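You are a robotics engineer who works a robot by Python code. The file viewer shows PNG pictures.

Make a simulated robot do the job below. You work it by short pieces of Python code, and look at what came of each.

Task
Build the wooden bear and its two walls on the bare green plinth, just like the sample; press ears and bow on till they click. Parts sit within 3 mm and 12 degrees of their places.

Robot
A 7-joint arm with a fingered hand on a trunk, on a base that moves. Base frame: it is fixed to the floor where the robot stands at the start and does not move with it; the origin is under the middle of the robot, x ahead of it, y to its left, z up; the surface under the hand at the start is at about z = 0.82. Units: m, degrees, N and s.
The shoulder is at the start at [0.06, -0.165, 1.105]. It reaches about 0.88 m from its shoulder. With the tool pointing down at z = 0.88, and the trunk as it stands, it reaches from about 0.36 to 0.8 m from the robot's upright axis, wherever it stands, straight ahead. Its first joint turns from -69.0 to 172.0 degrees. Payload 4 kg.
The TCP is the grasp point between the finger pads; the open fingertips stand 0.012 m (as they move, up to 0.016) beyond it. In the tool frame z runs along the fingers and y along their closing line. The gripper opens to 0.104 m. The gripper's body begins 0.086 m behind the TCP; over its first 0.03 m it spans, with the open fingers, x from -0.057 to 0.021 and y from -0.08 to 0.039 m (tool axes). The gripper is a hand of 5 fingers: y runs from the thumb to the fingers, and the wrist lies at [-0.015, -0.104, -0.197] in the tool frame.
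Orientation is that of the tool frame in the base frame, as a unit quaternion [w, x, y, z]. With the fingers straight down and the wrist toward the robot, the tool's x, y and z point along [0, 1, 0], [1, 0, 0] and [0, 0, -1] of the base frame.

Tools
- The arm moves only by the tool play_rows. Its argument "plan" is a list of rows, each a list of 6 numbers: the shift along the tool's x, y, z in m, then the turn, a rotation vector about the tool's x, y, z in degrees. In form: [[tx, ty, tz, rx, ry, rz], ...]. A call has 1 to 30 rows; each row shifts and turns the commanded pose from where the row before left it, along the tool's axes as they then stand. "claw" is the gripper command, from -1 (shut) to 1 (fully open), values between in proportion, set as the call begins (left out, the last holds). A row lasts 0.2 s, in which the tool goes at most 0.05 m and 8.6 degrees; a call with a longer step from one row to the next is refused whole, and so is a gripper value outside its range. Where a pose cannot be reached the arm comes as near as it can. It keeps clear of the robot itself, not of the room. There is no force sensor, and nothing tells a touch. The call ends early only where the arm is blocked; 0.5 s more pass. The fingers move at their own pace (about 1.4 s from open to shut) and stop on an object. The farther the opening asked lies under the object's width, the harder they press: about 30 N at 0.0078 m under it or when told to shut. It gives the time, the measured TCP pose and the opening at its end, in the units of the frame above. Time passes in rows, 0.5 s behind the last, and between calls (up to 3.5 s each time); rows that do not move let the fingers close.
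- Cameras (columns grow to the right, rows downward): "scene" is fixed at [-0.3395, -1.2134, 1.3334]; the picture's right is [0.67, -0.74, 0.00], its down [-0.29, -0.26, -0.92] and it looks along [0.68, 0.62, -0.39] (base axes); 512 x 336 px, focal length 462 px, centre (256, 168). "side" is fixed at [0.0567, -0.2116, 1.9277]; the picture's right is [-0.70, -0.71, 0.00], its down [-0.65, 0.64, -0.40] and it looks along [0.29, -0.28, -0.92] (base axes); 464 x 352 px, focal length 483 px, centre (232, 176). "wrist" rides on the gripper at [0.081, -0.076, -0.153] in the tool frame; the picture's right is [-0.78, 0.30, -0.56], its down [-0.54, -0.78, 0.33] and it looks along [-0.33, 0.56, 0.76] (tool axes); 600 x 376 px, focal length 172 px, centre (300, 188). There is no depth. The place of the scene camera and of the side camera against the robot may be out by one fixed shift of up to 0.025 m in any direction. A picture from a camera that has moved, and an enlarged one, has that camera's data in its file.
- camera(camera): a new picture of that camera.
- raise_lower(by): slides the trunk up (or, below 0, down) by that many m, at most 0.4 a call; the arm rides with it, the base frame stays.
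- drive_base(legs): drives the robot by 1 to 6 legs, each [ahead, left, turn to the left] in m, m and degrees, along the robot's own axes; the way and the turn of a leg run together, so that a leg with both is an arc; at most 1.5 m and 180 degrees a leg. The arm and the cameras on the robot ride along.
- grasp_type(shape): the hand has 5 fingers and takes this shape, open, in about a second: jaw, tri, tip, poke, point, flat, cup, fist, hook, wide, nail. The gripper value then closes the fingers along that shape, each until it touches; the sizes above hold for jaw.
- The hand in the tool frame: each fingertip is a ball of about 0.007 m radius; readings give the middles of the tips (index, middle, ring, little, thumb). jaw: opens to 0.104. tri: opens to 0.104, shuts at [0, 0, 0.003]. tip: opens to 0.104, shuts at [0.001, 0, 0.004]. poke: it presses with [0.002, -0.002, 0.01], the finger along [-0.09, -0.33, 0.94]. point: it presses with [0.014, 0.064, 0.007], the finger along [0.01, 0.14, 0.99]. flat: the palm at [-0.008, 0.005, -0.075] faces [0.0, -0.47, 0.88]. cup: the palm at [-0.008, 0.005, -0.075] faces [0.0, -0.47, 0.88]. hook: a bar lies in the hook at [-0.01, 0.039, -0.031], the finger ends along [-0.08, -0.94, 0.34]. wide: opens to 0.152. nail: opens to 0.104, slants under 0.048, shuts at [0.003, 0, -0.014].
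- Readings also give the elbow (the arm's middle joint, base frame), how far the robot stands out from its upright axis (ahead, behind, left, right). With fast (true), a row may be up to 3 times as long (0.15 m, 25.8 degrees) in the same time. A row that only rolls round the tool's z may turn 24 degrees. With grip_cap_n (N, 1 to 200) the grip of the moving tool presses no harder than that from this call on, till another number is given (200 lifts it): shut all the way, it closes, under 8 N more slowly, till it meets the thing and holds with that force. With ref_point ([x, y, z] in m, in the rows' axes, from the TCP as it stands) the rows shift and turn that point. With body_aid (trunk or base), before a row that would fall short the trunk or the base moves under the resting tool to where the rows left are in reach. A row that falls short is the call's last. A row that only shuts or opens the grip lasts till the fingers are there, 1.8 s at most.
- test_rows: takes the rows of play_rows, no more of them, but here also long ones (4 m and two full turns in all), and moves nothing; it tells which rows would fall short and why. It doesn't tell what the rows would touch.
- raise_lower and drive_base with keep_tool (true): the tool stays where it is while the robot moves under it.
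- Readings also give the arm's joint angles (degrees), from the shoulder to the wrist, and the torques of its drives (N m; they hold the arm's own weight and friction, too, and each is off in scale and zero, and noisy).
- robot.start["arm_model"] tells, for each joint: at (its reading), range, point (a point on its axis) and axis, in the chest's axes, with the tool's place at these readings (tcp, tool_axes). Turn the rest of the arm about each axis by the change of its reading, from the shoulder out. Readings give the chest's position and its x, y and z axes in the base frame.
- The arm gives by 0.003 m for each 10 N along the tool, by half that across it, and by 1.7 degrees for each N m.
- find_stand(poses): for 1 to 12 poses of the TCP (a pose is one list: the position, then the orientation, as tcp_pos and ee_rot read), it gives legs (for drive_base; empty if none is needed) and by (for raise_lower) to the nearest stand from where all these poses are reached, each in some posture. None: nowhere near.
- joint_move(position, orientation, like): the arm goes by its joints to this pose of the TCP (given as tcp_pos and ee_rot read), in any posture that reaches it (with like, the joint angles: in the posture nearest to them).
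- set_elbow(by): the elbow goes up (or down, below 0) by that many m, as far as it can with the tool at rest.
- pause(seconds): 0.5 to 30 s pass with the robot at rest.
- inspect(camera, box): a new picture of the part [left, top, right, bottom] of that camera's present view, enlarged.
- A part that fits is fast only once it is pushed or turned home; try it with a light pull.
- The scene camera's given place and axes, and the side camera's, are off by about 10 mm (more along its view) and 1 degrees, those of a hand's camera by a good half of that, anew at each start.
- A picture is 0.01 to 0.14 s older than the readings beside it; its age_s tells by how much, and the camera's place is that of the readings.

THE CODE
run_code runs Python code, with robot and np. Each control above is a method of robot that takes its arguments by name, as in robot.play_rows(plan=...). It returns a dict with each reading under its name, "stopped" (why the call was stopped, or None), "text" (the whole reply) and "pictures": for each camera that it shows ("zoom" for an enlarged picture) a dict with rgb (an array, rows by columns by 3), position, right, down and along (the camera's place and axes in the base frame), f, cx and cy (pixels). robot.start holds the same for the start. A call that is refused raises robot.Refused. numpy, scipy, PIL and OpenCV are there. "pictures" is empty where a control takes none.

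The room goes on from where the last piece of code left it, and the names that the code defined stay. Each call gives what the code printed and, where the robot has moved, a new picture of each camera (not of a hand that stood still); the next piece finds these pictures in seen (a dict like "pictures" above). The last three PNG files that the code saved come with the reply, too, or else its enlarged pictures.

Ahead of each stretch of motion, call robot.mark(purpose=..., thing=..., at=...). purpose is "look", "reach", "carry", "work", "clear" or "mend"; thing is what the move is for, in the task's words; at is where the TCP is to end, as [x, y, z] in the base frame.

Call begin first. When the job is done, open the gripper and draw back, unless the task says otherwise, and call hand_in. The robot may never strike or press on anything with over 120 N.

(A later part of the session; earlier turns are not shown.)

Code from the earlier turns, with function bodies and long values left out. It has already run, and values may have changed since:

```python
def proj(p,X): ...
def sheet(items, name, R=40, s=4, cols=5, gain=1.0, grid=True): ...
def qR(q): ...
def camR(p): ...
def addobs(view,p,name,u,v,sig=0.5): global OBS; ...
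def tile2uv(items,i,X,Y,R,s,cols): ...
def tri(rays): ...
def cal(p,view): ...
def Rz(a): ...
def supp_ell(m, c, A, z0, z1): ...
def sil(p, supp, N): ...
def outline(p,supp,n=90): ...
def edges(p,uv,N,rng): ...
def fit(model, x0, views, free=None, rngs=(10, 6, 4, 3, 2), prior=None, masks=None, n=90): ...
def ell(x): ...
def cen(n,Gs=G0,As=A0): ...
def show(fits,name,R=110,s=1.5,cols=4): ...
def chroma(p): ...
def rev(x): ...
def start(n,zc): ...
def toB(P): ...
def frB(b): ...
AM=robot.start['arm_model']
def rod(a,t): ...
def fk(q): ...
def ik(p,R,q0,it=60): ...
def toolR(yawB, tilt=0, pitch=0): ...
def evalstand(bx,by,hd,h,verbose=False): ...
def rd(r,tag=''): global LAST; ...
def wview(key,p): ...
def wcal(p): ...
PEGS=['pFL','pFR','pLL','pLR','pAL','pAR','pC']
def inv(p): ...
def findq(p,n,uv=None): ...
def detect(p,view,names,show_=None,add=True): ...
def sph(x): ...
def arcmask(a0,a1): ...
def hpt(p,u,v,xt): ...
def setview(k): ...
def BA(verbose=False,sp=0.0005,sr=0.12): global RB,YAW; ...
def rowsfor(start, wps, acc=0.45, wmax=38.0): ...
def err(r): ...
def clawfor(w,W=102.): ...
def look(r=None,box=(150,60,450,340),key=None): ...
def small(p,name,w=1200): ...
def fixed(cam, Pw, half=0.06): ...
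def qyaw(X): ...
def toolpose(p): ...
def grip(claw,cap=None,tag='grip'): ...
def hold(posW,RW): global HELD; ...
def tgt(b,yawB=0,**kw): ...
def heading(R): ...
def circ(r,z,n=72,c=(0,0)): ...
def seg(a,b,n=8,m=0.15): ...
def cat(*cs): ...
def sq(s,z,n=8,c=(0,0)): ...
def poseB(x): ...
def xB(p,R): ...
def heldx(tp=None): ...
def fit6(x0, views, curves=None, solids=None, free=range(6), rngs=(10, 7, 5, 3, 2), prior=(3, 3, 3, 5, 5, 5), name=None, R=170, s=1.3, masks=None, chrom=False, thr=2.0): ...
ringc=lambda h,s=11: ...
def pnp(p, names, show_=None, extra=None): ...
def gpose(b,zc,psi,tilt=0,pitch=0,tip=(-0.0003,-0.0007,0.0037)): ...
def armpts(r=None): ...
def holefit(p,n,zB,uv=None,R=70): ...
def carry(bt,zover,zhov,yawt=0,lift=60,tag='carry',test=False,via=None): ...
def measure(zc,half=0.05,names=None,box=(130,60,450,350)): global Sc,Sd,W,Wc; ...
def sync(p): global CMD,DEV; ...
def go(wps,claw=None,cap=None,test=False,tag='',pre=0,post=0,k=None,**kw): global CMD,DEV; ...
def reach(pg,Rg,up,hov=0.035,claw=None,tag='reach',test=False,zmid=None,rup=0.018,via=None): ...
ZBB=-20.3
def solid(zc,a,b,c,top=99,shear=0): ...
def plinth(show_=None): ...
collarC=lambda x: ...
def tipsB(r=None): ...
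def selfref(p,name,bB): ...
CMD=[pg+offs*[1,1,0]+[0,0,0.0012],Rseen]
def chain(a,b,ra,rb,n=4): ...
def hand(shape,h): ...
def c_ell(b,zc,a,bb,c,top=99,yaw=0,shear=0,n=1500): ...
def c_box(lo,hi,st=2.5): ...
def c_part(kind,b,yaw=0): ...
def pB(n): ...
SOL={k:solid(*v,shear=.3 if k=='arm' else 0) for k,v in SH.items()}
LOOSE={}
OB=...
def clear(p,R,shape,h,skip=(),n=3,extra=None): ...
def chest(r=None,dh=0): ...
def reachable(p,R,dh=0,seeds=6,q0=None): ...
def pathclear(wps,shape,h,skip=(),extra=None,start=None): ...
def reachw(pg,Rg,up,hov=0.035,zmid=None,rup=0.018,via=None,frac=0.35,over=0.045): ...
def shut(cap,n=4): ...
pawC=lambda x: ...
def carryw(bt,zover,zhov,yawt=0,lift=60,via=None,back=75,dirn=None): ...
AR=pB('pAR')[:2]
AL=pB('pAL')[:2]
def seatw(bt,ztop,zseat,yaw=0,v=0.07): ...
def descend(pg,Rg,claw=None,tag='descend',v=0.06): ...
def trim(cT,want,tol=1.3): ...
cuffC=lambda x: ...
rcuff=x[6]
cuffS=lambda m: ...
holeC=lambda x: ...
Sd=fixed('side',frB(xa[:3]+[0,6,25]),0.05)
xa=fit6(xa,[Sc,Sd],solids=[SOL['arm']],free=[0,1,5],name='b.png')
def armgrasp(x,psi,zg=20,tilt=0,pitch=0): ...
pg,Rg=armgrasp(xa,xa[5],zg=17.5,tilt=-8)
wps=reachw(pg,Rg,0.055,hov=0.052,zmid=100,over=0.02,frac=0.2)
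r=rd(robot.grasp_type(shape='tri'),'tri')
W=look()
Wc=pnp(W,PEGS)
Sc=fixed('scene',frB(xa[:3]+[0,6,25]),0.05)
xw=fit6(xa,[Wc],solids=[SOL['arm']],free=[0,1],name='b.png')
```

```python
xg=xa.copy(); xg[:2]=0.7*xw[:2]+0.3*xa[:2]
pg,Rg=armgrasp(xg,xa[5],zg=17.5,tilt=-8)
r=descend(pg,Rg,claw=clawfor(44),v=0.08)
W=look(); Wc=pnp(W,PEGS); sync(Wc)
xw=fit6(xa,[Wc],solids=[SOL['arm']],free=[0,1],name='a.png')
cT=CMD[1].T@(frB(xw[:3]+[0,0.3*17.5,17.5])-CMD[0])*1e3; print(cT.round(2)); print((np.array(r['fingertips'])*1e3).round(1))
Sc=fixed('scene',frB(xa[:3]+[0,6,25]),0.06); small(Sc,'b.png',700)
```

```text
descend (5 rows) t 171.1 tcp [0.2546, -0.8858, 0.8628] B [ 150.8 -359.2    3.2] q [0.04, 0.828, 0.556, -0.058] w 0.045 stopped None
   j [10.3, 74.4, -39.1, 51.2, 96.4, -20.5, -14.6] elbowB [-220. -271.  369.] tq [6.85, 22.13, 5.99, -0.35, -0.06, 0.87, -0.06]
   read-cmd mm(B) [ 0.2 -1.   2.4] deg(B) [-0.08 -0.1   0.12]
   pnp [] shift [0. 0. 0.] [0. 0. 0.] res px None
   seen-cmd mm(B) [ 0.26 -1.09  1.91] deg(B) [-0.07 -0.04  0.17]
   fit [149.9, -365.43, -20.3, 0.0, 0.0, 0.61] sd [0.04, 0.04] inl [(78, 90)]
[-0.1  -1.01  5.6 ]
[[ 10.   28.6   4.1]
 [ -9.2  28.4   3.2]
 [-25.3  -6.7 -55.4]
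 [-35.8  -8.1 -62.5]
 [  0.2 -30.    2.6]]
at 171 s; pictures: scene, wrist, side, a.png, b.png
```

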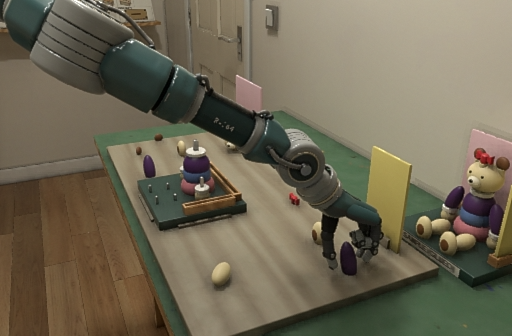

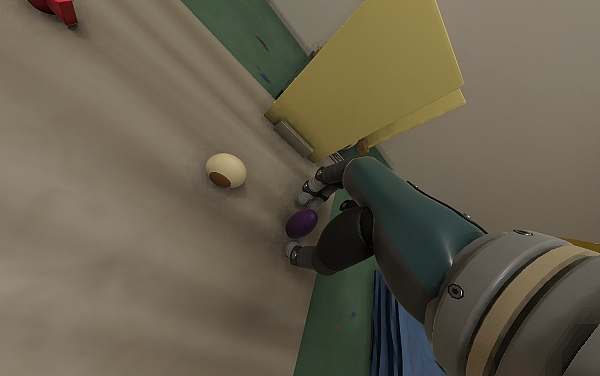

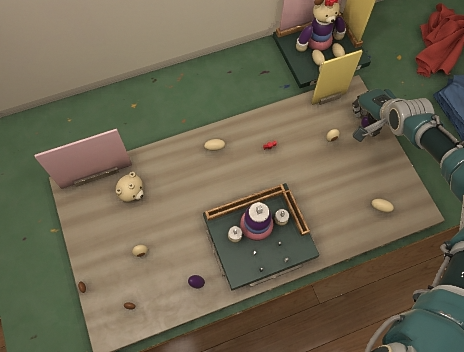

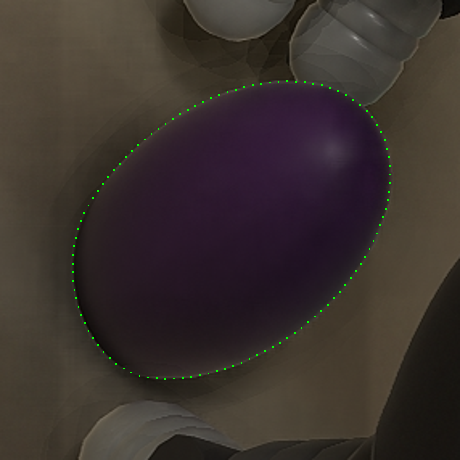

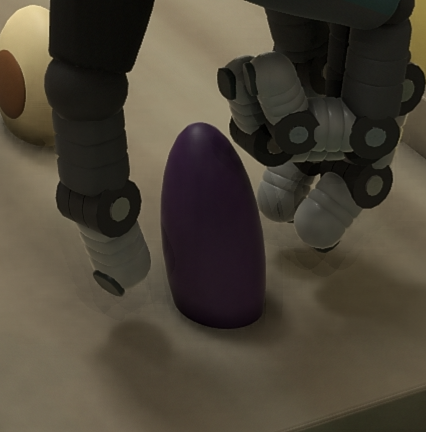

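```python
r=shut(8,4)
W=look(); Wc=pnp(W,PEGS); sync(Wc)
Sc=fixed('scene',frB(xa[:3]+[0,6,25]),0.05)
x=fit6(xa,[Wc,Sc],solids=[SOL['arm']],name='a.png',prior=(3,3,1,5,5,1))
```

```text
shut t 173.4 tcp [0.2544, -0.8859, 0.863] B [ 150.7 -359.4    3.4] q [0.04, 0.828, 0.556, -0.058] w 0.0218 stopped None
   j [10.3, 74.4, -39.2, 51.2, 96.3, -20.4, -14.5] elbowB [-220. -271.  369.] tq [7.5, 21.61, 6.24, -0.78, 0.06, 0.7, -0.08]
   read-cmd mm(B) [-0.2 -0.1  0.7] deg(B) [-0.01 -0.06 -0.05]
   tips [[9.3, 17.1, 4.1], [-7.4, 16.8, 4.2], [-0.4, -20.8, 2.9]]
   pnp [] shift [0. 0. 0.] [0. 0. 0.] res px None
   seen-cmd mm(B) [-0.15 -0.19  0.2 ] deg(B) [-0.03 -0.    0.  ]
   fit [149.3, -365.0, -19.91, 0.68, 0.97, 0.26] sd [0.08, 0.07, 0.05, 0.14, 0.43, 1.09] inl [(61, 79), (54, 74)]
at 173 s; pictures: scene, wrist, side, a.png
```

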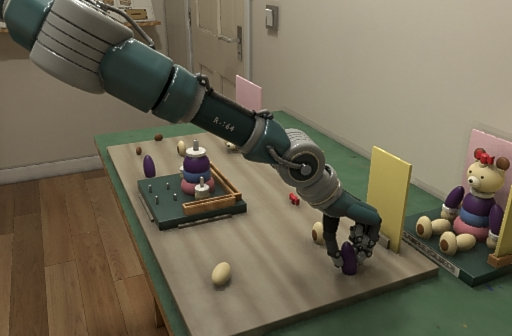

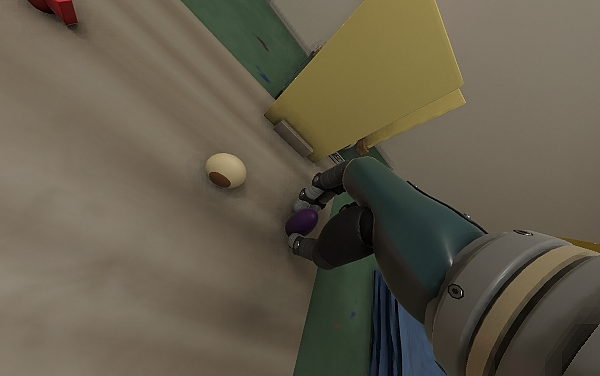

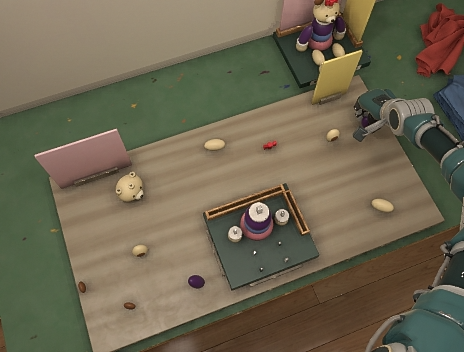

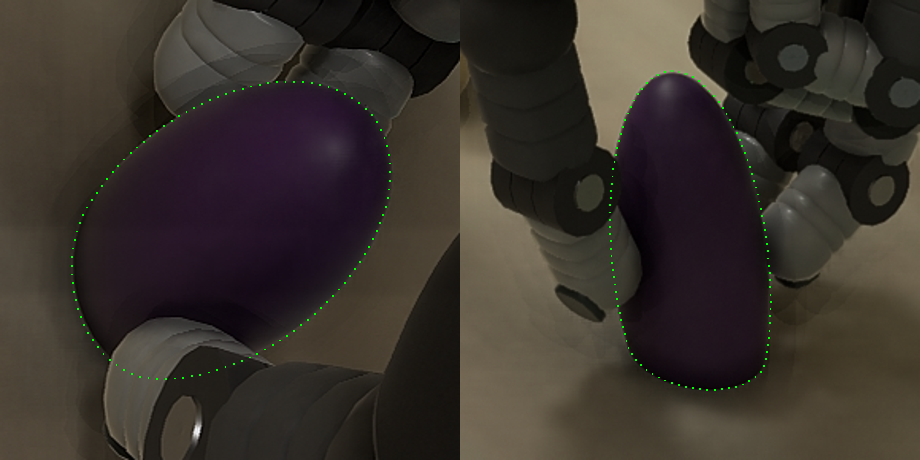

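```python
hold(*poseB(x)); OB.pop('armR',None); b0=heldx()
wps=[tgt([b0[0],b0[1],b0[2]+6],b0[5],v=0.04,r=0.002)]+carryw(AR,74,65,0,lift=45,back=60)
pathclear(wps,'tri',19)
robot.mark(purpose='carry',thing='arm',at=tgt([*AR,34.65])['p'].round(4).tolist())
r=go(wps,tag='carry armR',post=1)
xh=measure(25)
x=fit6(xh,[Wc,Sc,Sd],solids=[SOL['arm']],name='a.png',prior=(3,3,3,5,5,1.5)); small(W,'b.png',900); small(Sc,'c.png',700)
```

```text
path [('board', (10.8, np.float64(0.0))), ('body', (12.3, np.float64(13.0))), ('pAR', (23.6, np.float64(13.0))), ('pC', (30.5, np.float64(13.0))), ('CuffR', (41.9, np.float64(13.0)))]
carry armR (14 rows) t 177.1 tcp [0.2299, -0.5418, 0.9472] B [ -6.1 -52.1  87.6] q [0.047, 0.828, 0.555, -0.058] w 0.0211 stopped None
   j [16.2, 87.2, -54.9, 128.3, 17.4, -63.3, 87.6] elbowB [-229. -292.  438.] tq [6.05, 14.65, 6.59, 1.83, -0.63, -0.1, -0.03]
   read-cmd mm(B) [ 0.8 -1.9 -0.2] deg(B) [0.25 0.24 0.16]
   pnp ['pLL', 'pLR'] shift [0.41 0.39 0.05] [ 0.   -0.01  0.05] res px 0.15
   seen-cmd mm(B) [ 0.07 -1.37 -0.3 ] deg(B) [0.28 0.1  0.18]
   held [ -7.94 -57.22  64.67   0.28   0.1    0.18]
   fit [-7.72, -57.35, 64.78, 1.73, 0.02, -0.05] sd [0.07, 0.05, 0.06, 0.1, 0.37, 0.89] inl [(71, 78), (66, 89), (17, 37)]
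at 177 s; pictures: scene, wrist, side, a.png, b.png, c.png
```

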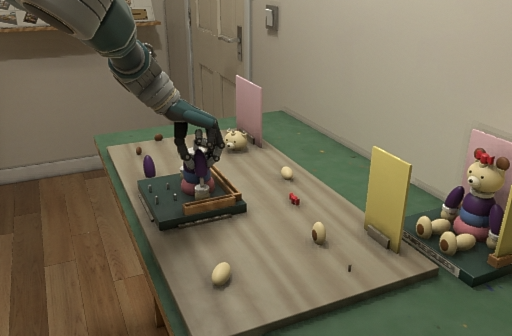

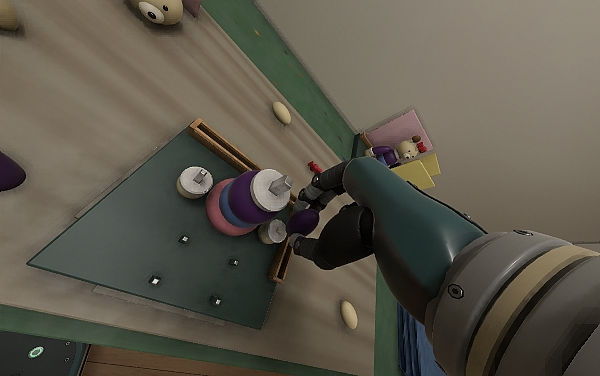

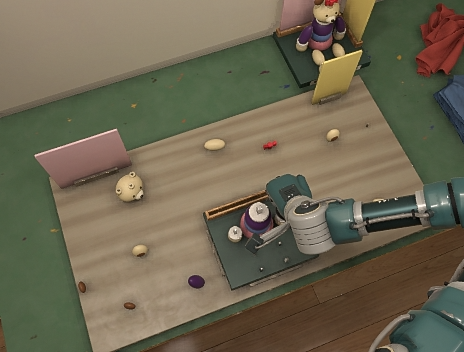

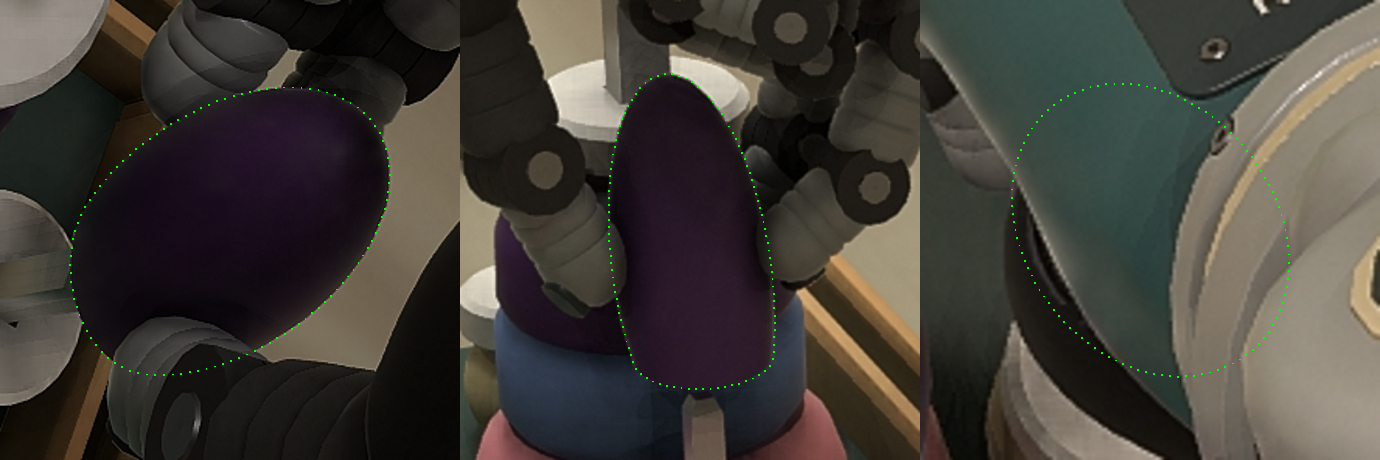

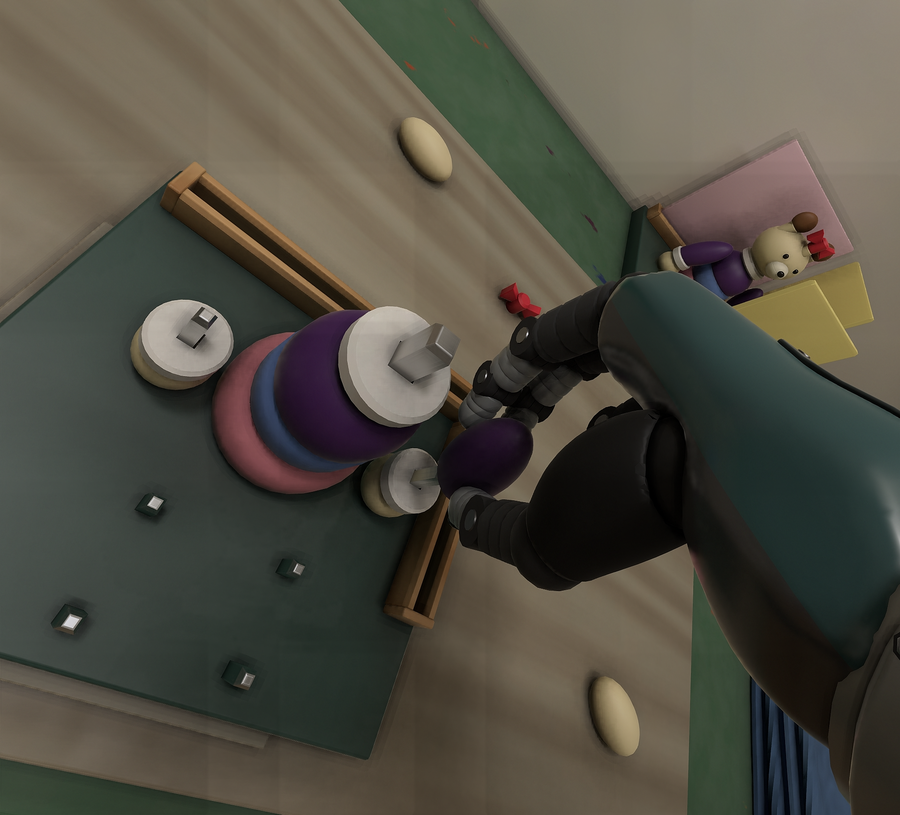

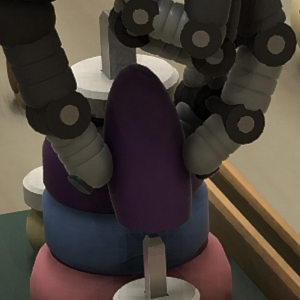

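```python
c0=frB(xa[:3]+[0,0,5])
S1=fixed('scene',c0,0.03); S2=fixed('side',c0,0.03)
it=[]
for p_ in(S1,S2):
    uv=proj(p_,c0); pts=proj(p_,np.array([frB(xa[:3]+[i*3,j*3,0]) for i in(-1,1) for j in(-1,1)]+[frB(xa[:3]+[0,0,z]) for z in(0,5,10)]))
    it.append((p_,uv[0],uv[1],'stud',pts))
sheet(it,'a.png',R=50,s=6,cols=2)
x=fit6(xh,[Wc,Sc],solids=[SOL['arm']],name='b.png',prior=(3,3,3,5,5,1.5))
```

```text
fit [-7.76, -57.35, 64.79, 1.71, 0.1, 0.06] sd [0.07, 0.06, 0.06, 0.1, 0.35, 0.82] inl [(71, 78), (68, 89)]
at 177 s; pictures: a.png, b.png
```

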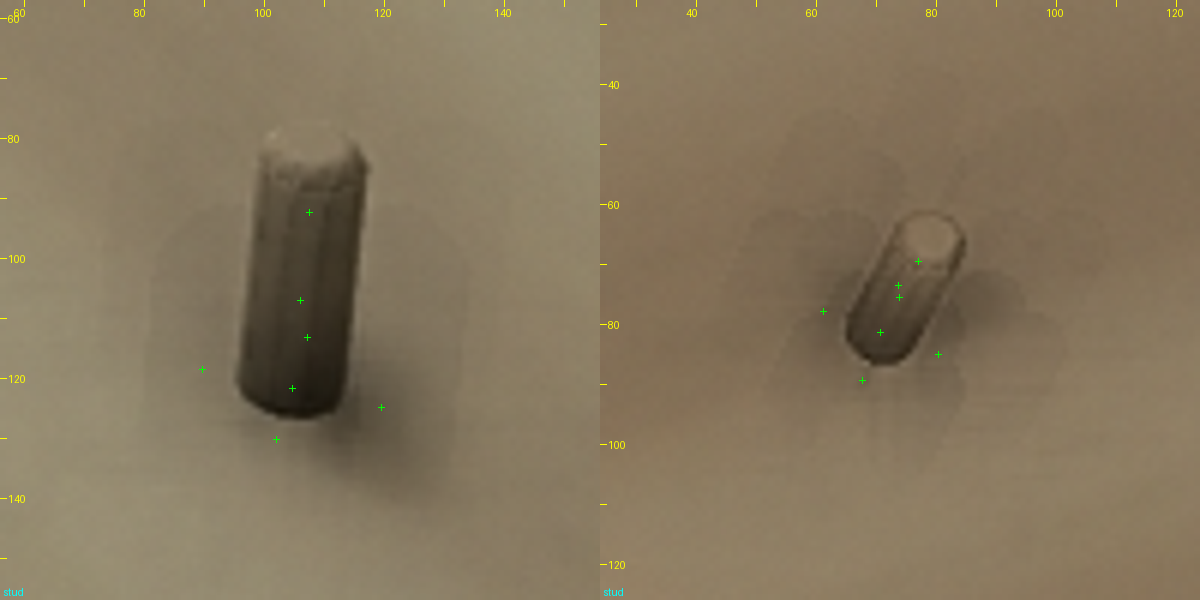

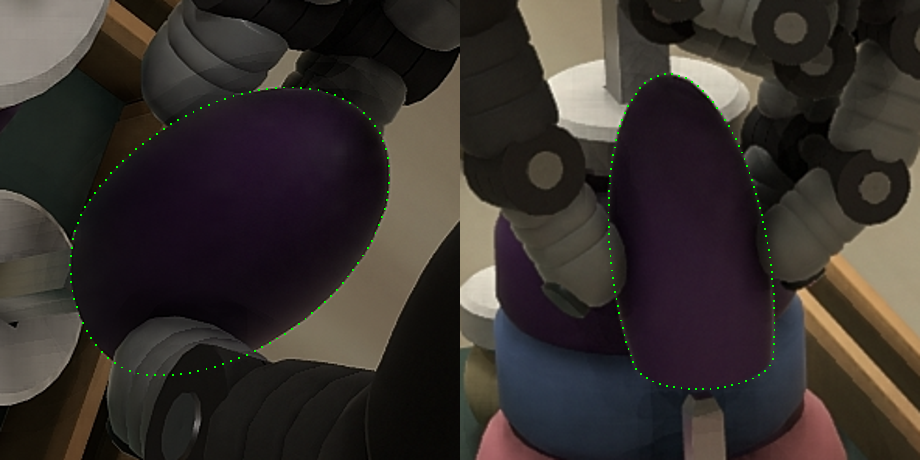

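```python
OB['studR']=c_box(xa[:3]+[-2.5,-2.5,0],xa[:3]+[2.5,2.5,14])
hold(*poseB(x))
r=go([tgt([*AR,59.6],0,v=0.03)],tag='centre')
xh=measure(25)
x=fit6(xh,[Wc,Sc],solids=[SOL['arm']],name='a.png',prior=(3,3,3,5,5,1.5))
```

```text
centre (2 rows) t 177.9 tcp [0.23, -0.5391, 0.9422] B [ -7.  -49.6  82.6] q [0.058, 0.829, 0.552, -0.071] w 0.0211 stopped None
   j [16.6, 84.8, -54.8, 127.8, 16.9, -66.8, 86.0] elbowB [-223. -290.  428.] tq [6.63, 14.6, 6.47, 2.03, -0.74, -0.14, -0.04]
   read-cmd mm(B) [ 0.1 -0.1  0.5] deg(B) [-0.25 -0.03 -0.31]
   pnp ['pFL', 'pFR', 'pLL', 'pLR'] shift [0.72 0.22 0.11] [ 0.1  -0.04  0.03] res px 1.27
   seen-cmd mm(B) [0.83 0.23 1.02] deg(B) [-0.11 -0.03 -0.23]
   held [-7.170e+00 -5.578e+01  6.064e+01 -1.100e-01 -3.000e-02 -2.300e-01]
   fit [-7.02, -55.94, 60.37, 0.11, 0.29, -0.1] sd [0.07, 0.06, 0.07, 0.11, 0.35, 0.83] inl [(73, 78), (71, 84)]
at 178 s; pictures: scene, wrist, side, a.png
```

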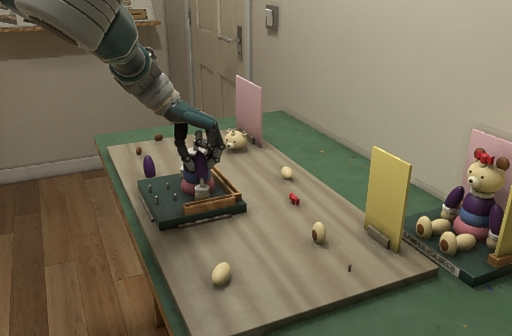

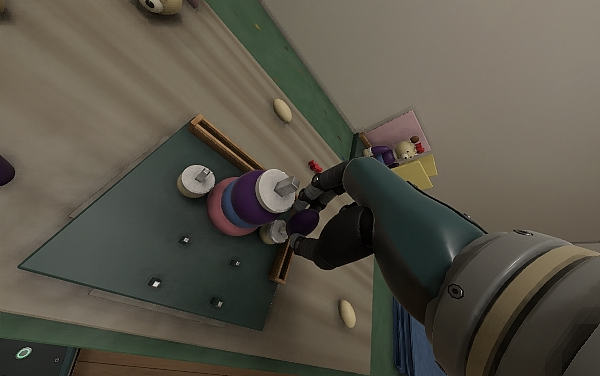

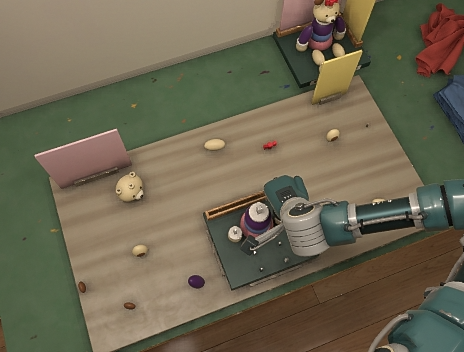

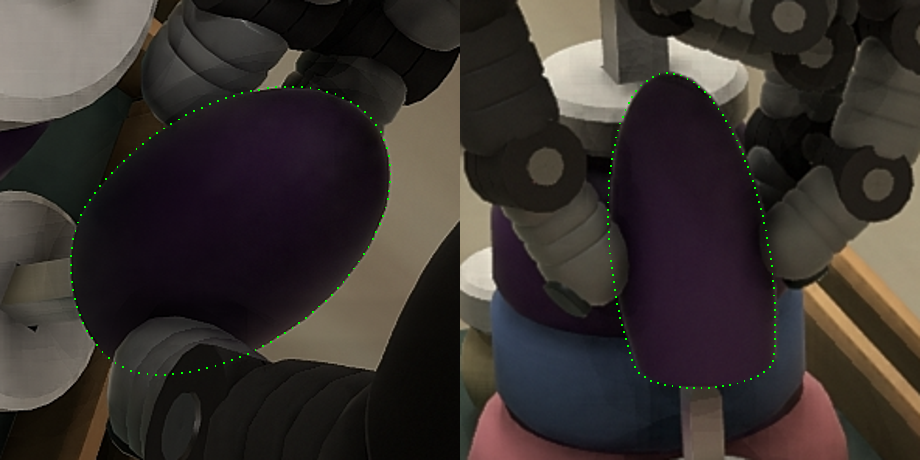

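```python
x[0]-=0.2; hold(*poseB(x))
r=go(seatw(AR,56.9,35.4,0),tag='seat armR',k=0.3)
xh=measure(25)
x=fit6(xh,[Wc,Sc],solids=[SOL['arm']],name='a.png',prior=(3,3,3,5,5,1.5))
```

```text
seat armR (6 rows) t 179.4 tcp [0.2299, -0.5389, 0.9192] B [ -7.2 -49.4  59.6] q [0.06, 0.83, 0.551, -0.069] w 0.0202 stopped None
   j [14.9, 82.0, -56.1, 125.1, 13.1, -66.0, 87.2] elbowB [-224. -288.  411.] tq [7.01, 14.11, 7.02, 1.99, -0.9, -0.29, -0.03]
   read-cmd mm(B) [-0.  -0.2  1.5] deg(B) [ 0.04 -0.04 -0.32]
   pnp ['pFR', 'pLL', 'pLR', 'pAL'] shift [0.11 0.67 0.25] [ 0.03 -0.02 -0.04] res px 0.31
   seen-cmd mm(B) [ 0.17 -0.12  1.46] deg(B) [-0.04 -0.02 -0.14]
   held [-7.820e+00 -5.610e+01  3.687e+01 -4.000e-02 -2.000e-02 -1.400e-01]
   fit [-9.09, -55.37, 34.59, 2.93, 3.58, -0.11] sd [0.09, 0.07, 0.06, 0.14, 0.39, 0.85] inl [(47, 74), (47, 74)]
at 179 s; pictures: scene, wrist, side, a.png
```

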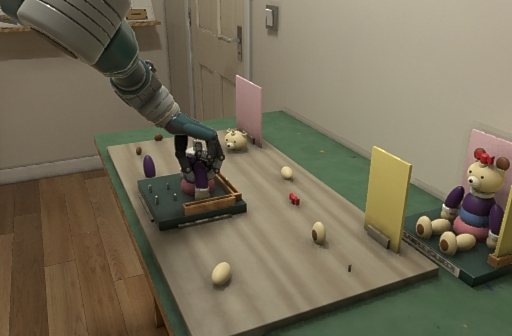

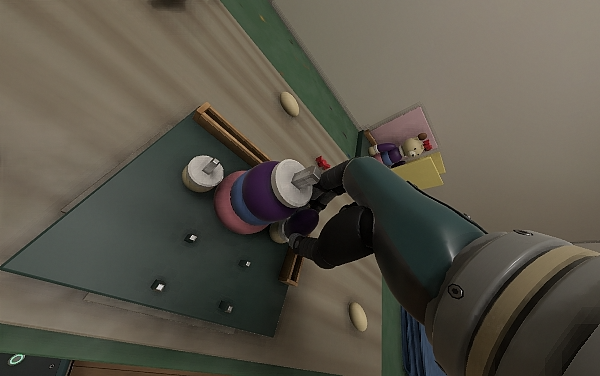

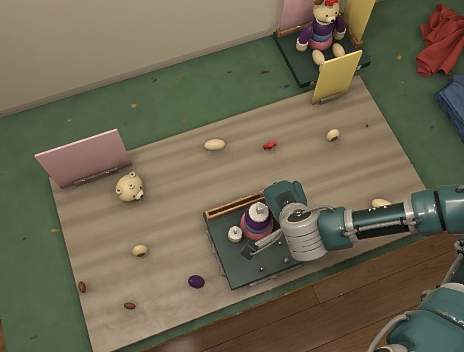

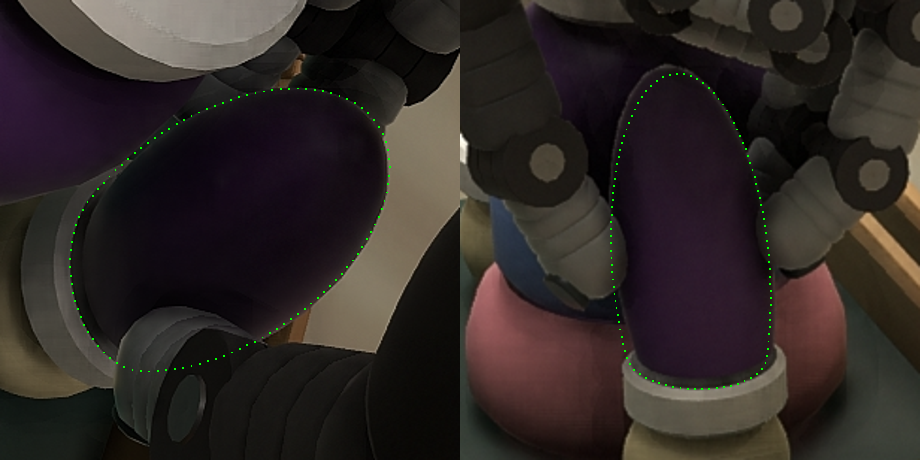

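```python
robot.mark(purpose='clear',thing='arm',at=(CMD[0]+[0,0,0.05]).round(4).tolist())
r=grip(clawfor(46))
Sc=fixed('scene',frB([*AR,58]),0.05)
x=fit6([*AR,34.65,0,0,0],[Sc],solids=[SOL['arm']],name='a.png',prior=(1,1,3,2,2,2),rngs=(4,3,2,2))
OB['ArmR']=c_part('arm',[*AR,34.65])
xl=LOOSE['armL'][1].copy()
Sc=fixed('scene',frB(xl[:3]+[0,6,25]),0.05); Sd=fixed('side',frB(xl[:3]+[0,6,25]),0.05)
xl=fit6(xl,[Sc,Sd],solids=[SOL['arm']],free=[0,1,5],name='b.png')
pg,Rg=armgrasp(xl,xl[5]-4,zg=17.5,tilt=-8)
via=[dict(p=frB([-50,10,140]),r=0.05)]
wps=reachw(pg,Rg,0.06,hov=0.045,via=via,over=0.04)
pathclear(wps,'tri',30); r=go(wps,test=True)
p_,R_=armgrasp(np.array([*AL,34.65,0,0,180]),176,zg=17.5,tilt=-8); print('L',clear(p_,R_,'tri',19,n=3,skip=('pAL',)),clear(p_,R_,'tri',30,n=3,skip=('pAL',)),reachable(p_,R_))
```

```text
grip t 181.1 tcp [0.2313, -0.5392, 0.918] B [ -5.8 -49.2  58.4] q [0.06, 0.83, 0.551, -0.069] w 0.0455 stopped None
   j [14.9, 82.0, -56.1, 125.1, 12.9, -66.0, 87.3] elbowB [-224. -288.  411.] tq [6.87, 13.98, 6.68, 2.63, -0.6, -0.29, -0.09]
   read-cmd mm(B) [ 1.2  0.2 -1.2] deg(B) [ 0.08 -0.02 -0.18]
   tips [[8.9, 29.8, 3.7], [-9.1, 30.4, 4.0], [-25.3, -6.4, -56.6], [-36.6, -7.6, -62.9], [0.2, -31.7, 3.0]]
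   fit [-8.13, -55.91, 35.38, 4.85, 0.05, -0.38] sd [0.19, 0.56, 0.35, 1.74, 0.63, 1.31] inl [(76, 90)]
   fit [-70.41, 165.11, -20.3, 0.0, 0.0, 0.1] sd [0.05, 0.04, 0.4] inl [(90, 90), (81, 89)]
   path [('pC', (0.2, np.float64(3.5))), ('ArmR', (6.7, np.float64(0.0))), ('body', (10.8, np.float64(0.7))), ('CuffR', (18.0, np.float64(0.0))), ('pAR', (18.1, np.float64(0.0)))]
11 rows: every row is in reach
L [(10.8, 'CuffL', [0, -19, 3]), (11.5, 'body', [0, -25, -6]), (21.8, 'PawL', [0, -19, 3])] [(14.6, 'body', [0, -34, -7]), (16.0, 'CuffL', [0, -30, 3]), (23.3, 'pC', [-1, -34, -72])] ([67.0, 59.0, -94.0, 83.0, 114.0, -85.0, -138.0], np.float64(0.0), 30, [-107.0, -177.0, 392.0])
at 181 s; pictures: scene, wrist, side, a.png, b.png
```

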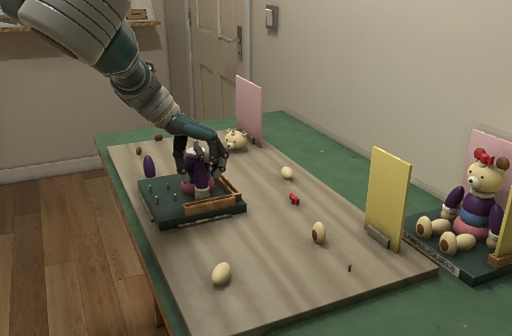

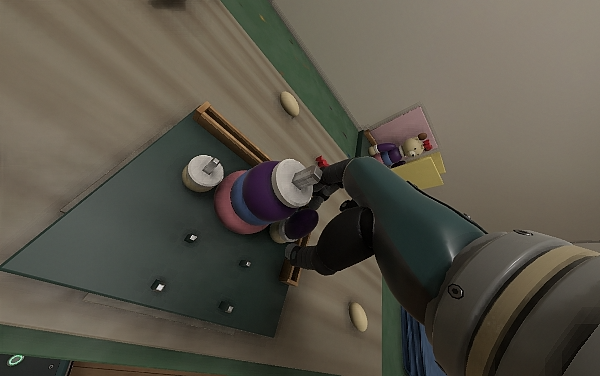

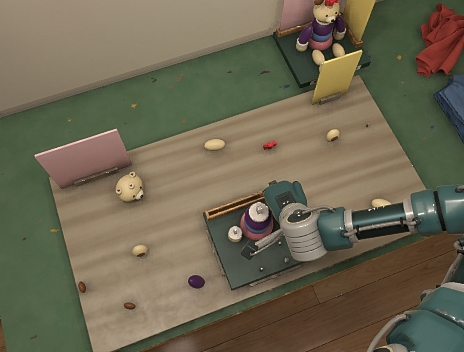

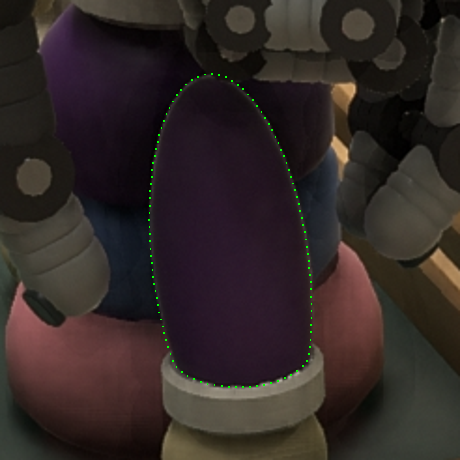

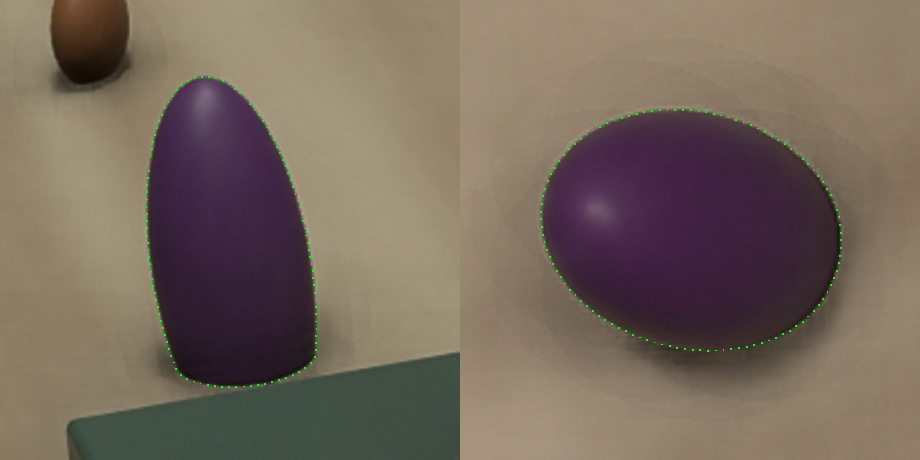

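```python
via=[dict(p=frB([-45,25,158]),r=0.04)]
wps=reachw(pg,Rg,0.085,hov=0.045,via=via,over=0.04,rup=0.025)
pathclear(wps,'tri',30)
robot.mark(purpose='reach',thing='arm',at=pg.round(4).tolist())
r=go(wps,tag='to armL')
W=look(); Wc=pnp(W,PEGS); sync(Wc)
xw=fit6(xl,[Wc],solids=[SOL['arm']],free=[0,1],name='a.png')
Sc=fixed('scene',frB([*AR,58]),0.05); Sd=fixed('side',frB([*AR,58]),0.05)
x=fit6([*AR,34.65,0,0,0],[Sc,Sd],solids=[SOL['arm']],name='b.png',prior=(1,1,3,2,2,2),rngs=(4,3,2,2))
```

```text
path [('ArmR', (6.7, np.float64(0.0))), ('body', (10.8, np.float64(0.7))), ('pC', (17.8, np.float64(3.7))), ('CuffR', (18.0, np.float64(0.0))), ('pAR', (18.1, np.float64(0.0)))]
to armL (12 rows) t 183.9 tcp [0.2587, -0.3127, 0.9063] B [-68.9 170.1  46.7] q [0.037, 0.849, 0.523, -0.06] w 0.0456 stopped None
   j [26.6, 40.3, -63.6, 122.4, 3.8, -103.9, 85.6] elbowB [-181. -127.  230.] tq [10.34, 6.05, 5.82, 4.5, -0.68, -0.12, -0.05]
   read-cmd mm(B) [ 0.7 -1.   0.9] deg(B) [-0.09  0.    0.12]
   pnp [] shift [0. 0. 0.] [0. 0. 0.] res px None
   seen-cmd mm(B) [ 0.6  -0.98  0.72] deg(B) [-0.11 -0.02  0.17]
   fit [-71.72, 163.94, -20.3, 0.0, 0.0, 0.1] sd [0.03, 0.03] inl [(77, 90)]
   fit [-7.83, -56.09, 34.86, 0.63, -0.6, -4.9] sd [0.09, 0.09, 0.06, 0.34, 0.75, 2.09] inl [(79, 90), (77, 90)]
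at 184 s; pictures: scene, wrist, side, a.png, b.png
```

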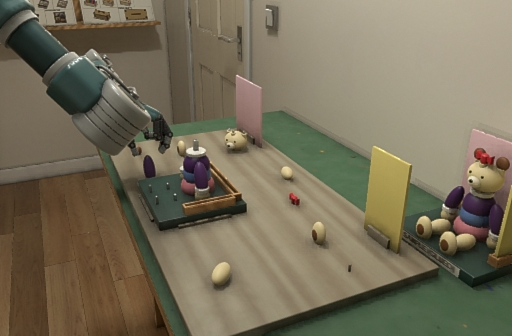

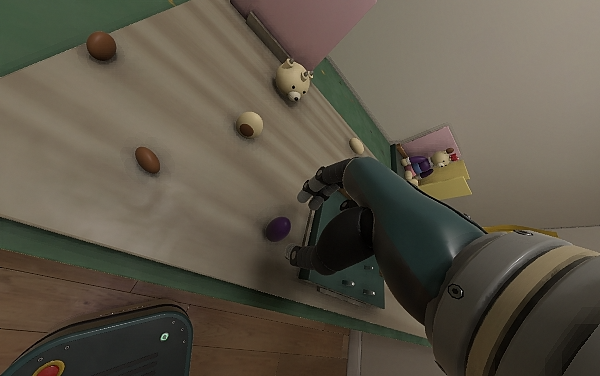

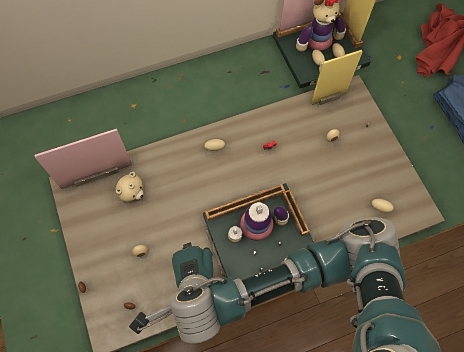

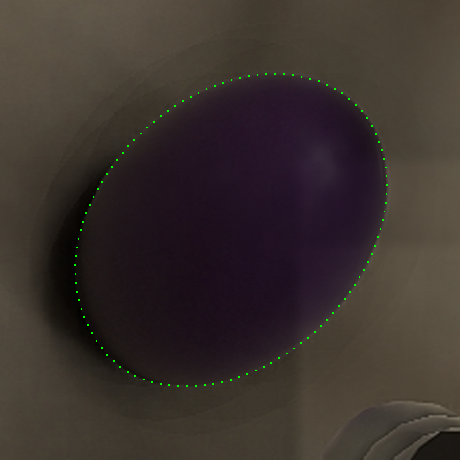

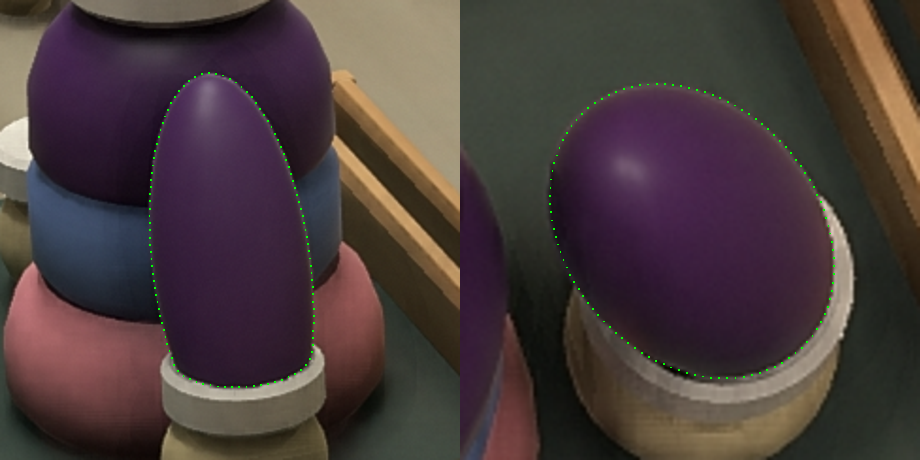

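```python
xg=xl.copy(); xg[:2]=0.5*xw[:2]+0.5*xl[:2]
pg,Rg=armgrasp(xg,xl[5]-4,zg=17.5,tilt=-8)
r=descend(pg,Rg,v=0.08)
W=look(); Wc=pnp(W,PEGS); sync(Wc)
xw=fit6(xl,[Wc],solids=[SOL['arm']],free=[0,1],name='a.png')
cT=CMD[1].T@(frB(xw[:3]+[0,0.3*17.5,17.5])-CMD[0])*1e3; print(cT.round(2)); print((np.array(r['fingertips'])*1e3).round(1)[[0,1,4]])
Sc=fixed('scene',frB(xl[:3]+[0,6,25]),0.06); small(Sc,'b.png',700)
```

```text
descend (5 rows) t 185.4 tcp [0.2578, -0.311, 0.861] B [-70.4 171.3   1.4] q [0.037, 0.849, 0.523, -0.06] w 0.0456 stopped None
   j [23.5, 39.2, -65.4, 116.3, 0.0, -97.7, 87.4] elbowB [-194. -129.  218.] tq [9.67, 5.82, 5.31, 4.77, -0.76, -0.08, -0.05]
   read-cmd mm(B) [-0.1  0.8  0.6] deg(B) [-0.09  0.    0.12]
   pnp [] shift [0. 0. 0.] [0. 0. 0.] res px None
   seen-cmd mm(B) [-0.11  0.09  0.2 ] deg(B) [-0.12 -0.03  0.2 ]
   fit [-72.09, 164.74, -20.3, 0.0, 0.0, 0.1] sd [0.04, 0.03] inl [(69, 83)]
[-0.19 -1.61  3.89]
[[  8.9  29.8   3.7]
 [ -9.1  30.4   4. ]
 [  0.2 -31.7   3. ]]
at 185 s; pictures: scene, wrist, side, a.png, b.png
```

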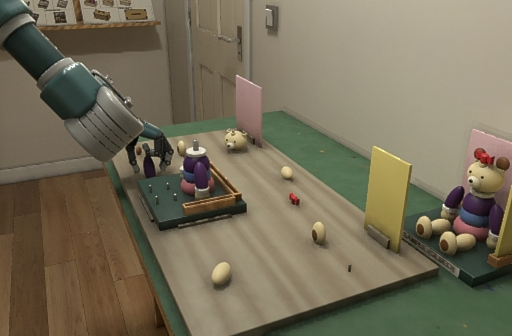

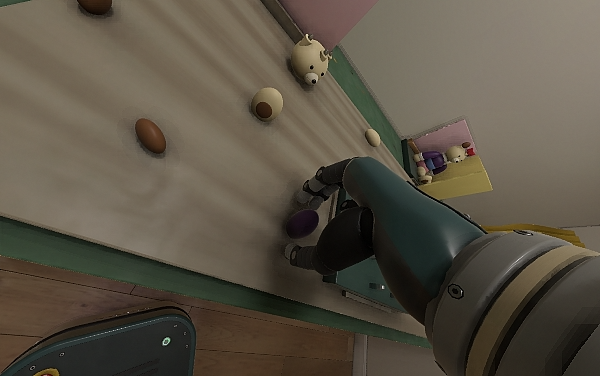

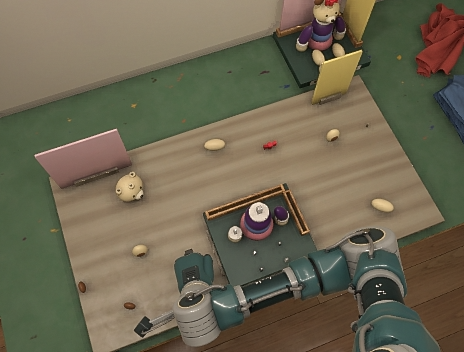

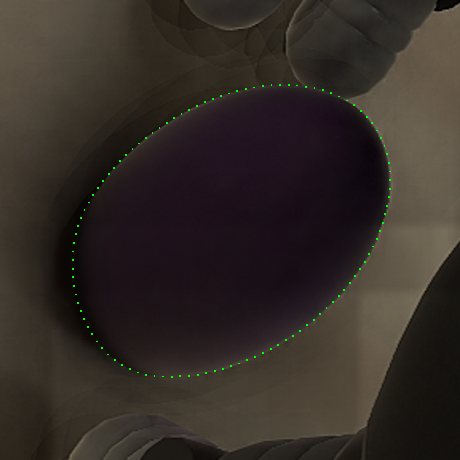

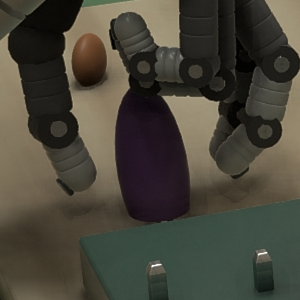

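```python
r=shut(8,4)
W=look(); Wc=pnp(W,PEGS); sync(Wc)
xw=fit6([*xw[:2],ZBB,0,0,xl[5]],[Wc],solids=[SOL['arm']],name='a.png',prior=(3,3,0.3,2,2,0.5))
hold(*poseB(xw)); OB.pop('armL',None); OB['studL']=c_box(xl[:3]+[-2.5,-2.5,0],xl[:3]+[2.5,2.5,14]); b0=heldx(); print(b0.round(2))
wps=[tgt([b0[0],b0[1],b0[2]+6],b0[5],v=0.04,r=0.002),tgt([b0[0],b0[1],25],b0[5],r=0.02),tgt([-55,140,65],60,r=0.03),tgt([-25,100,76],135,r=0.03),tgt([AL[0],AL[1]+12,74],176,r=0.01),tgt([*AL,65],180,v=0.06)]
pathclear(wps,'tri',19); r=go(wps,test=True)
```

```text
shut t 187.6 tcp [0.2576, -0.3109, 0.861] B [-70.6 171.3   1.4] q [0.037, 0.849, 0.523, -0.06] w 0.0198 stopped None
   j [23.5, 39.2, -65.3, 116.3, 0.0, -97.7, 87.5] elbowB [-194. -129.  218.] tq [10.63, 5.48, 5.83, 4.11, -0.9, -0.24, -0.09]
   read-cmd mm(B) [-0.2  0.7  0.4] deg(B) [ 0.03  0.03 -0.07]
   tips [[9.3, 16.3, 4.1], [-8.7, 17.3, 3.8], [0.4, -19.6, 2.9]]
   pnp [] shift [0. 0. 0.] [0. 0. 0.] res px None
   seen-cmd mm(B) [-0.25 -0.01  0.01] deg(B) [ 0.01  0.01 -0.01]
   fit [-72.53, 165.28, -19.74, 0.71, 2.32, 0.07] sd [0.15, 0.22, 0.37, 0.27, 0.28, 0.31] inl [(57, 69)]
[-7.2530e+01  1.6528e+02 -1.9740e+01  7.1000e-01  2.3200e+00  7.0000e-02]
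   path [('board', (8.9, np.float64(0.0))), ('studL', (9.2, np.float64(0.0))), ('body', (17.5, np.float64(28.0))), ('pAL', (21.5, np.float64(28.0))), ('pC', (30.5, np.float64(28.0)))]
28 rows: every row is in reach
at 188 s; pictures: scene, wrist, side, a.png
```

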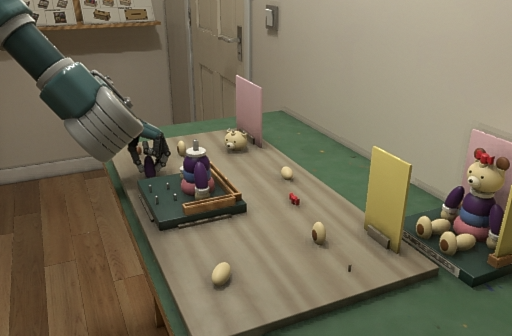

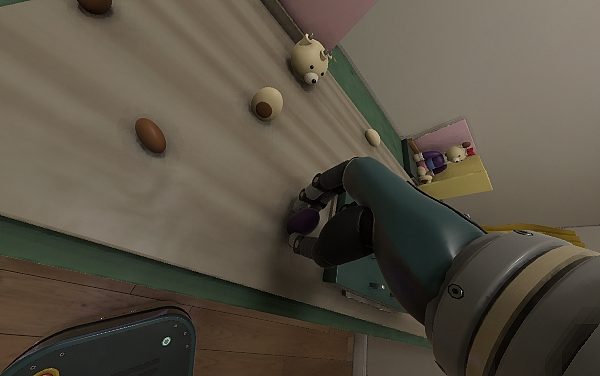

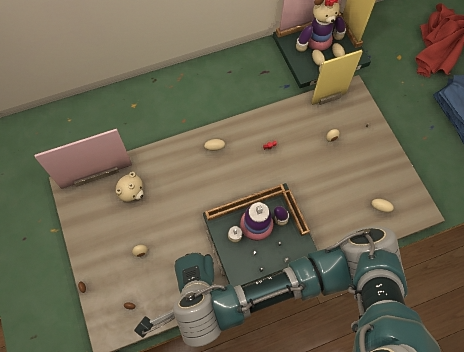

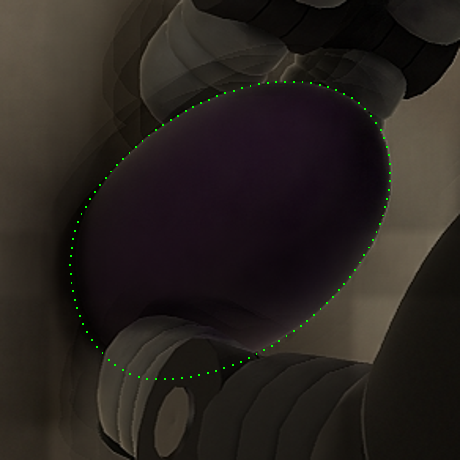

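```python
wps=[dict(p=CMD[0]+[0,0,0.006],v=0.04,r=0.002),dict(p=CMD[0]+[0,0,0.042],r=0.02),tgt([-55,140,65],60,r=0.03),tgt([-25,100,76],135,r=0.03),tgt([AL[0],AL[1]+12,74],176,r=0.01),tgt([*AL,65],180,v=0.06)]
robot.mark(purpose='carry',thing='arm',at=tgt([*AL,34.65],180)['p'].round(4).tolist())
r=go(wps,tag='carry armL',post=1)
xh=measure(25)
x=fit6(xh,[Wc,Sc,Sd],solids=[SOL['arm']],name='a.png',prior=(3,3,3,5,5,1.5)); small(W,'b.png',900)
```

```text
carry armL (29 rows) t 193.5 tcp [0.2654, -0.4468, 0.9437] B [-10.4  49.2  84.1] q [0.052, -0.52, 0.851, 0.061] w 0.0193 stopped None
   j [60.1, 60.0, -79.0, 84.8, 111.8, -93.9, -134.4] elbowB [-118. -185.  373.] tq [13.54, 6.54, 7.45, 1.15, 0.56, -0.55, -0.07]
   read-cmd mm(B) [-1.5 -1.2 -1.6] deg(B) [ 0.11  0.46 -0.2 ]
   pnp [] shift [0. 0. 0.] [0. 0. 0.] res px None
   seen-cmd mm(B) [-1.71 -0.77 -1.07] deg(B) [ 0.12  0.4  -0.17]
   held [-9.8000e+00  5.5280e+01  6.3930e+01  1.2000e-01  4.0000e-01  1.7983e+02]
   fit [-11.08, 54.98, 64.88, 1.46, 5.06, 173.51] sd [0.1, 0.06, 0.06, 0.14, 0.67, 1.65] inl [(73, 75), (47, 70), (17, 31)]
at 194 s; pictures: scene, wrist, side, a.png, b.png
```

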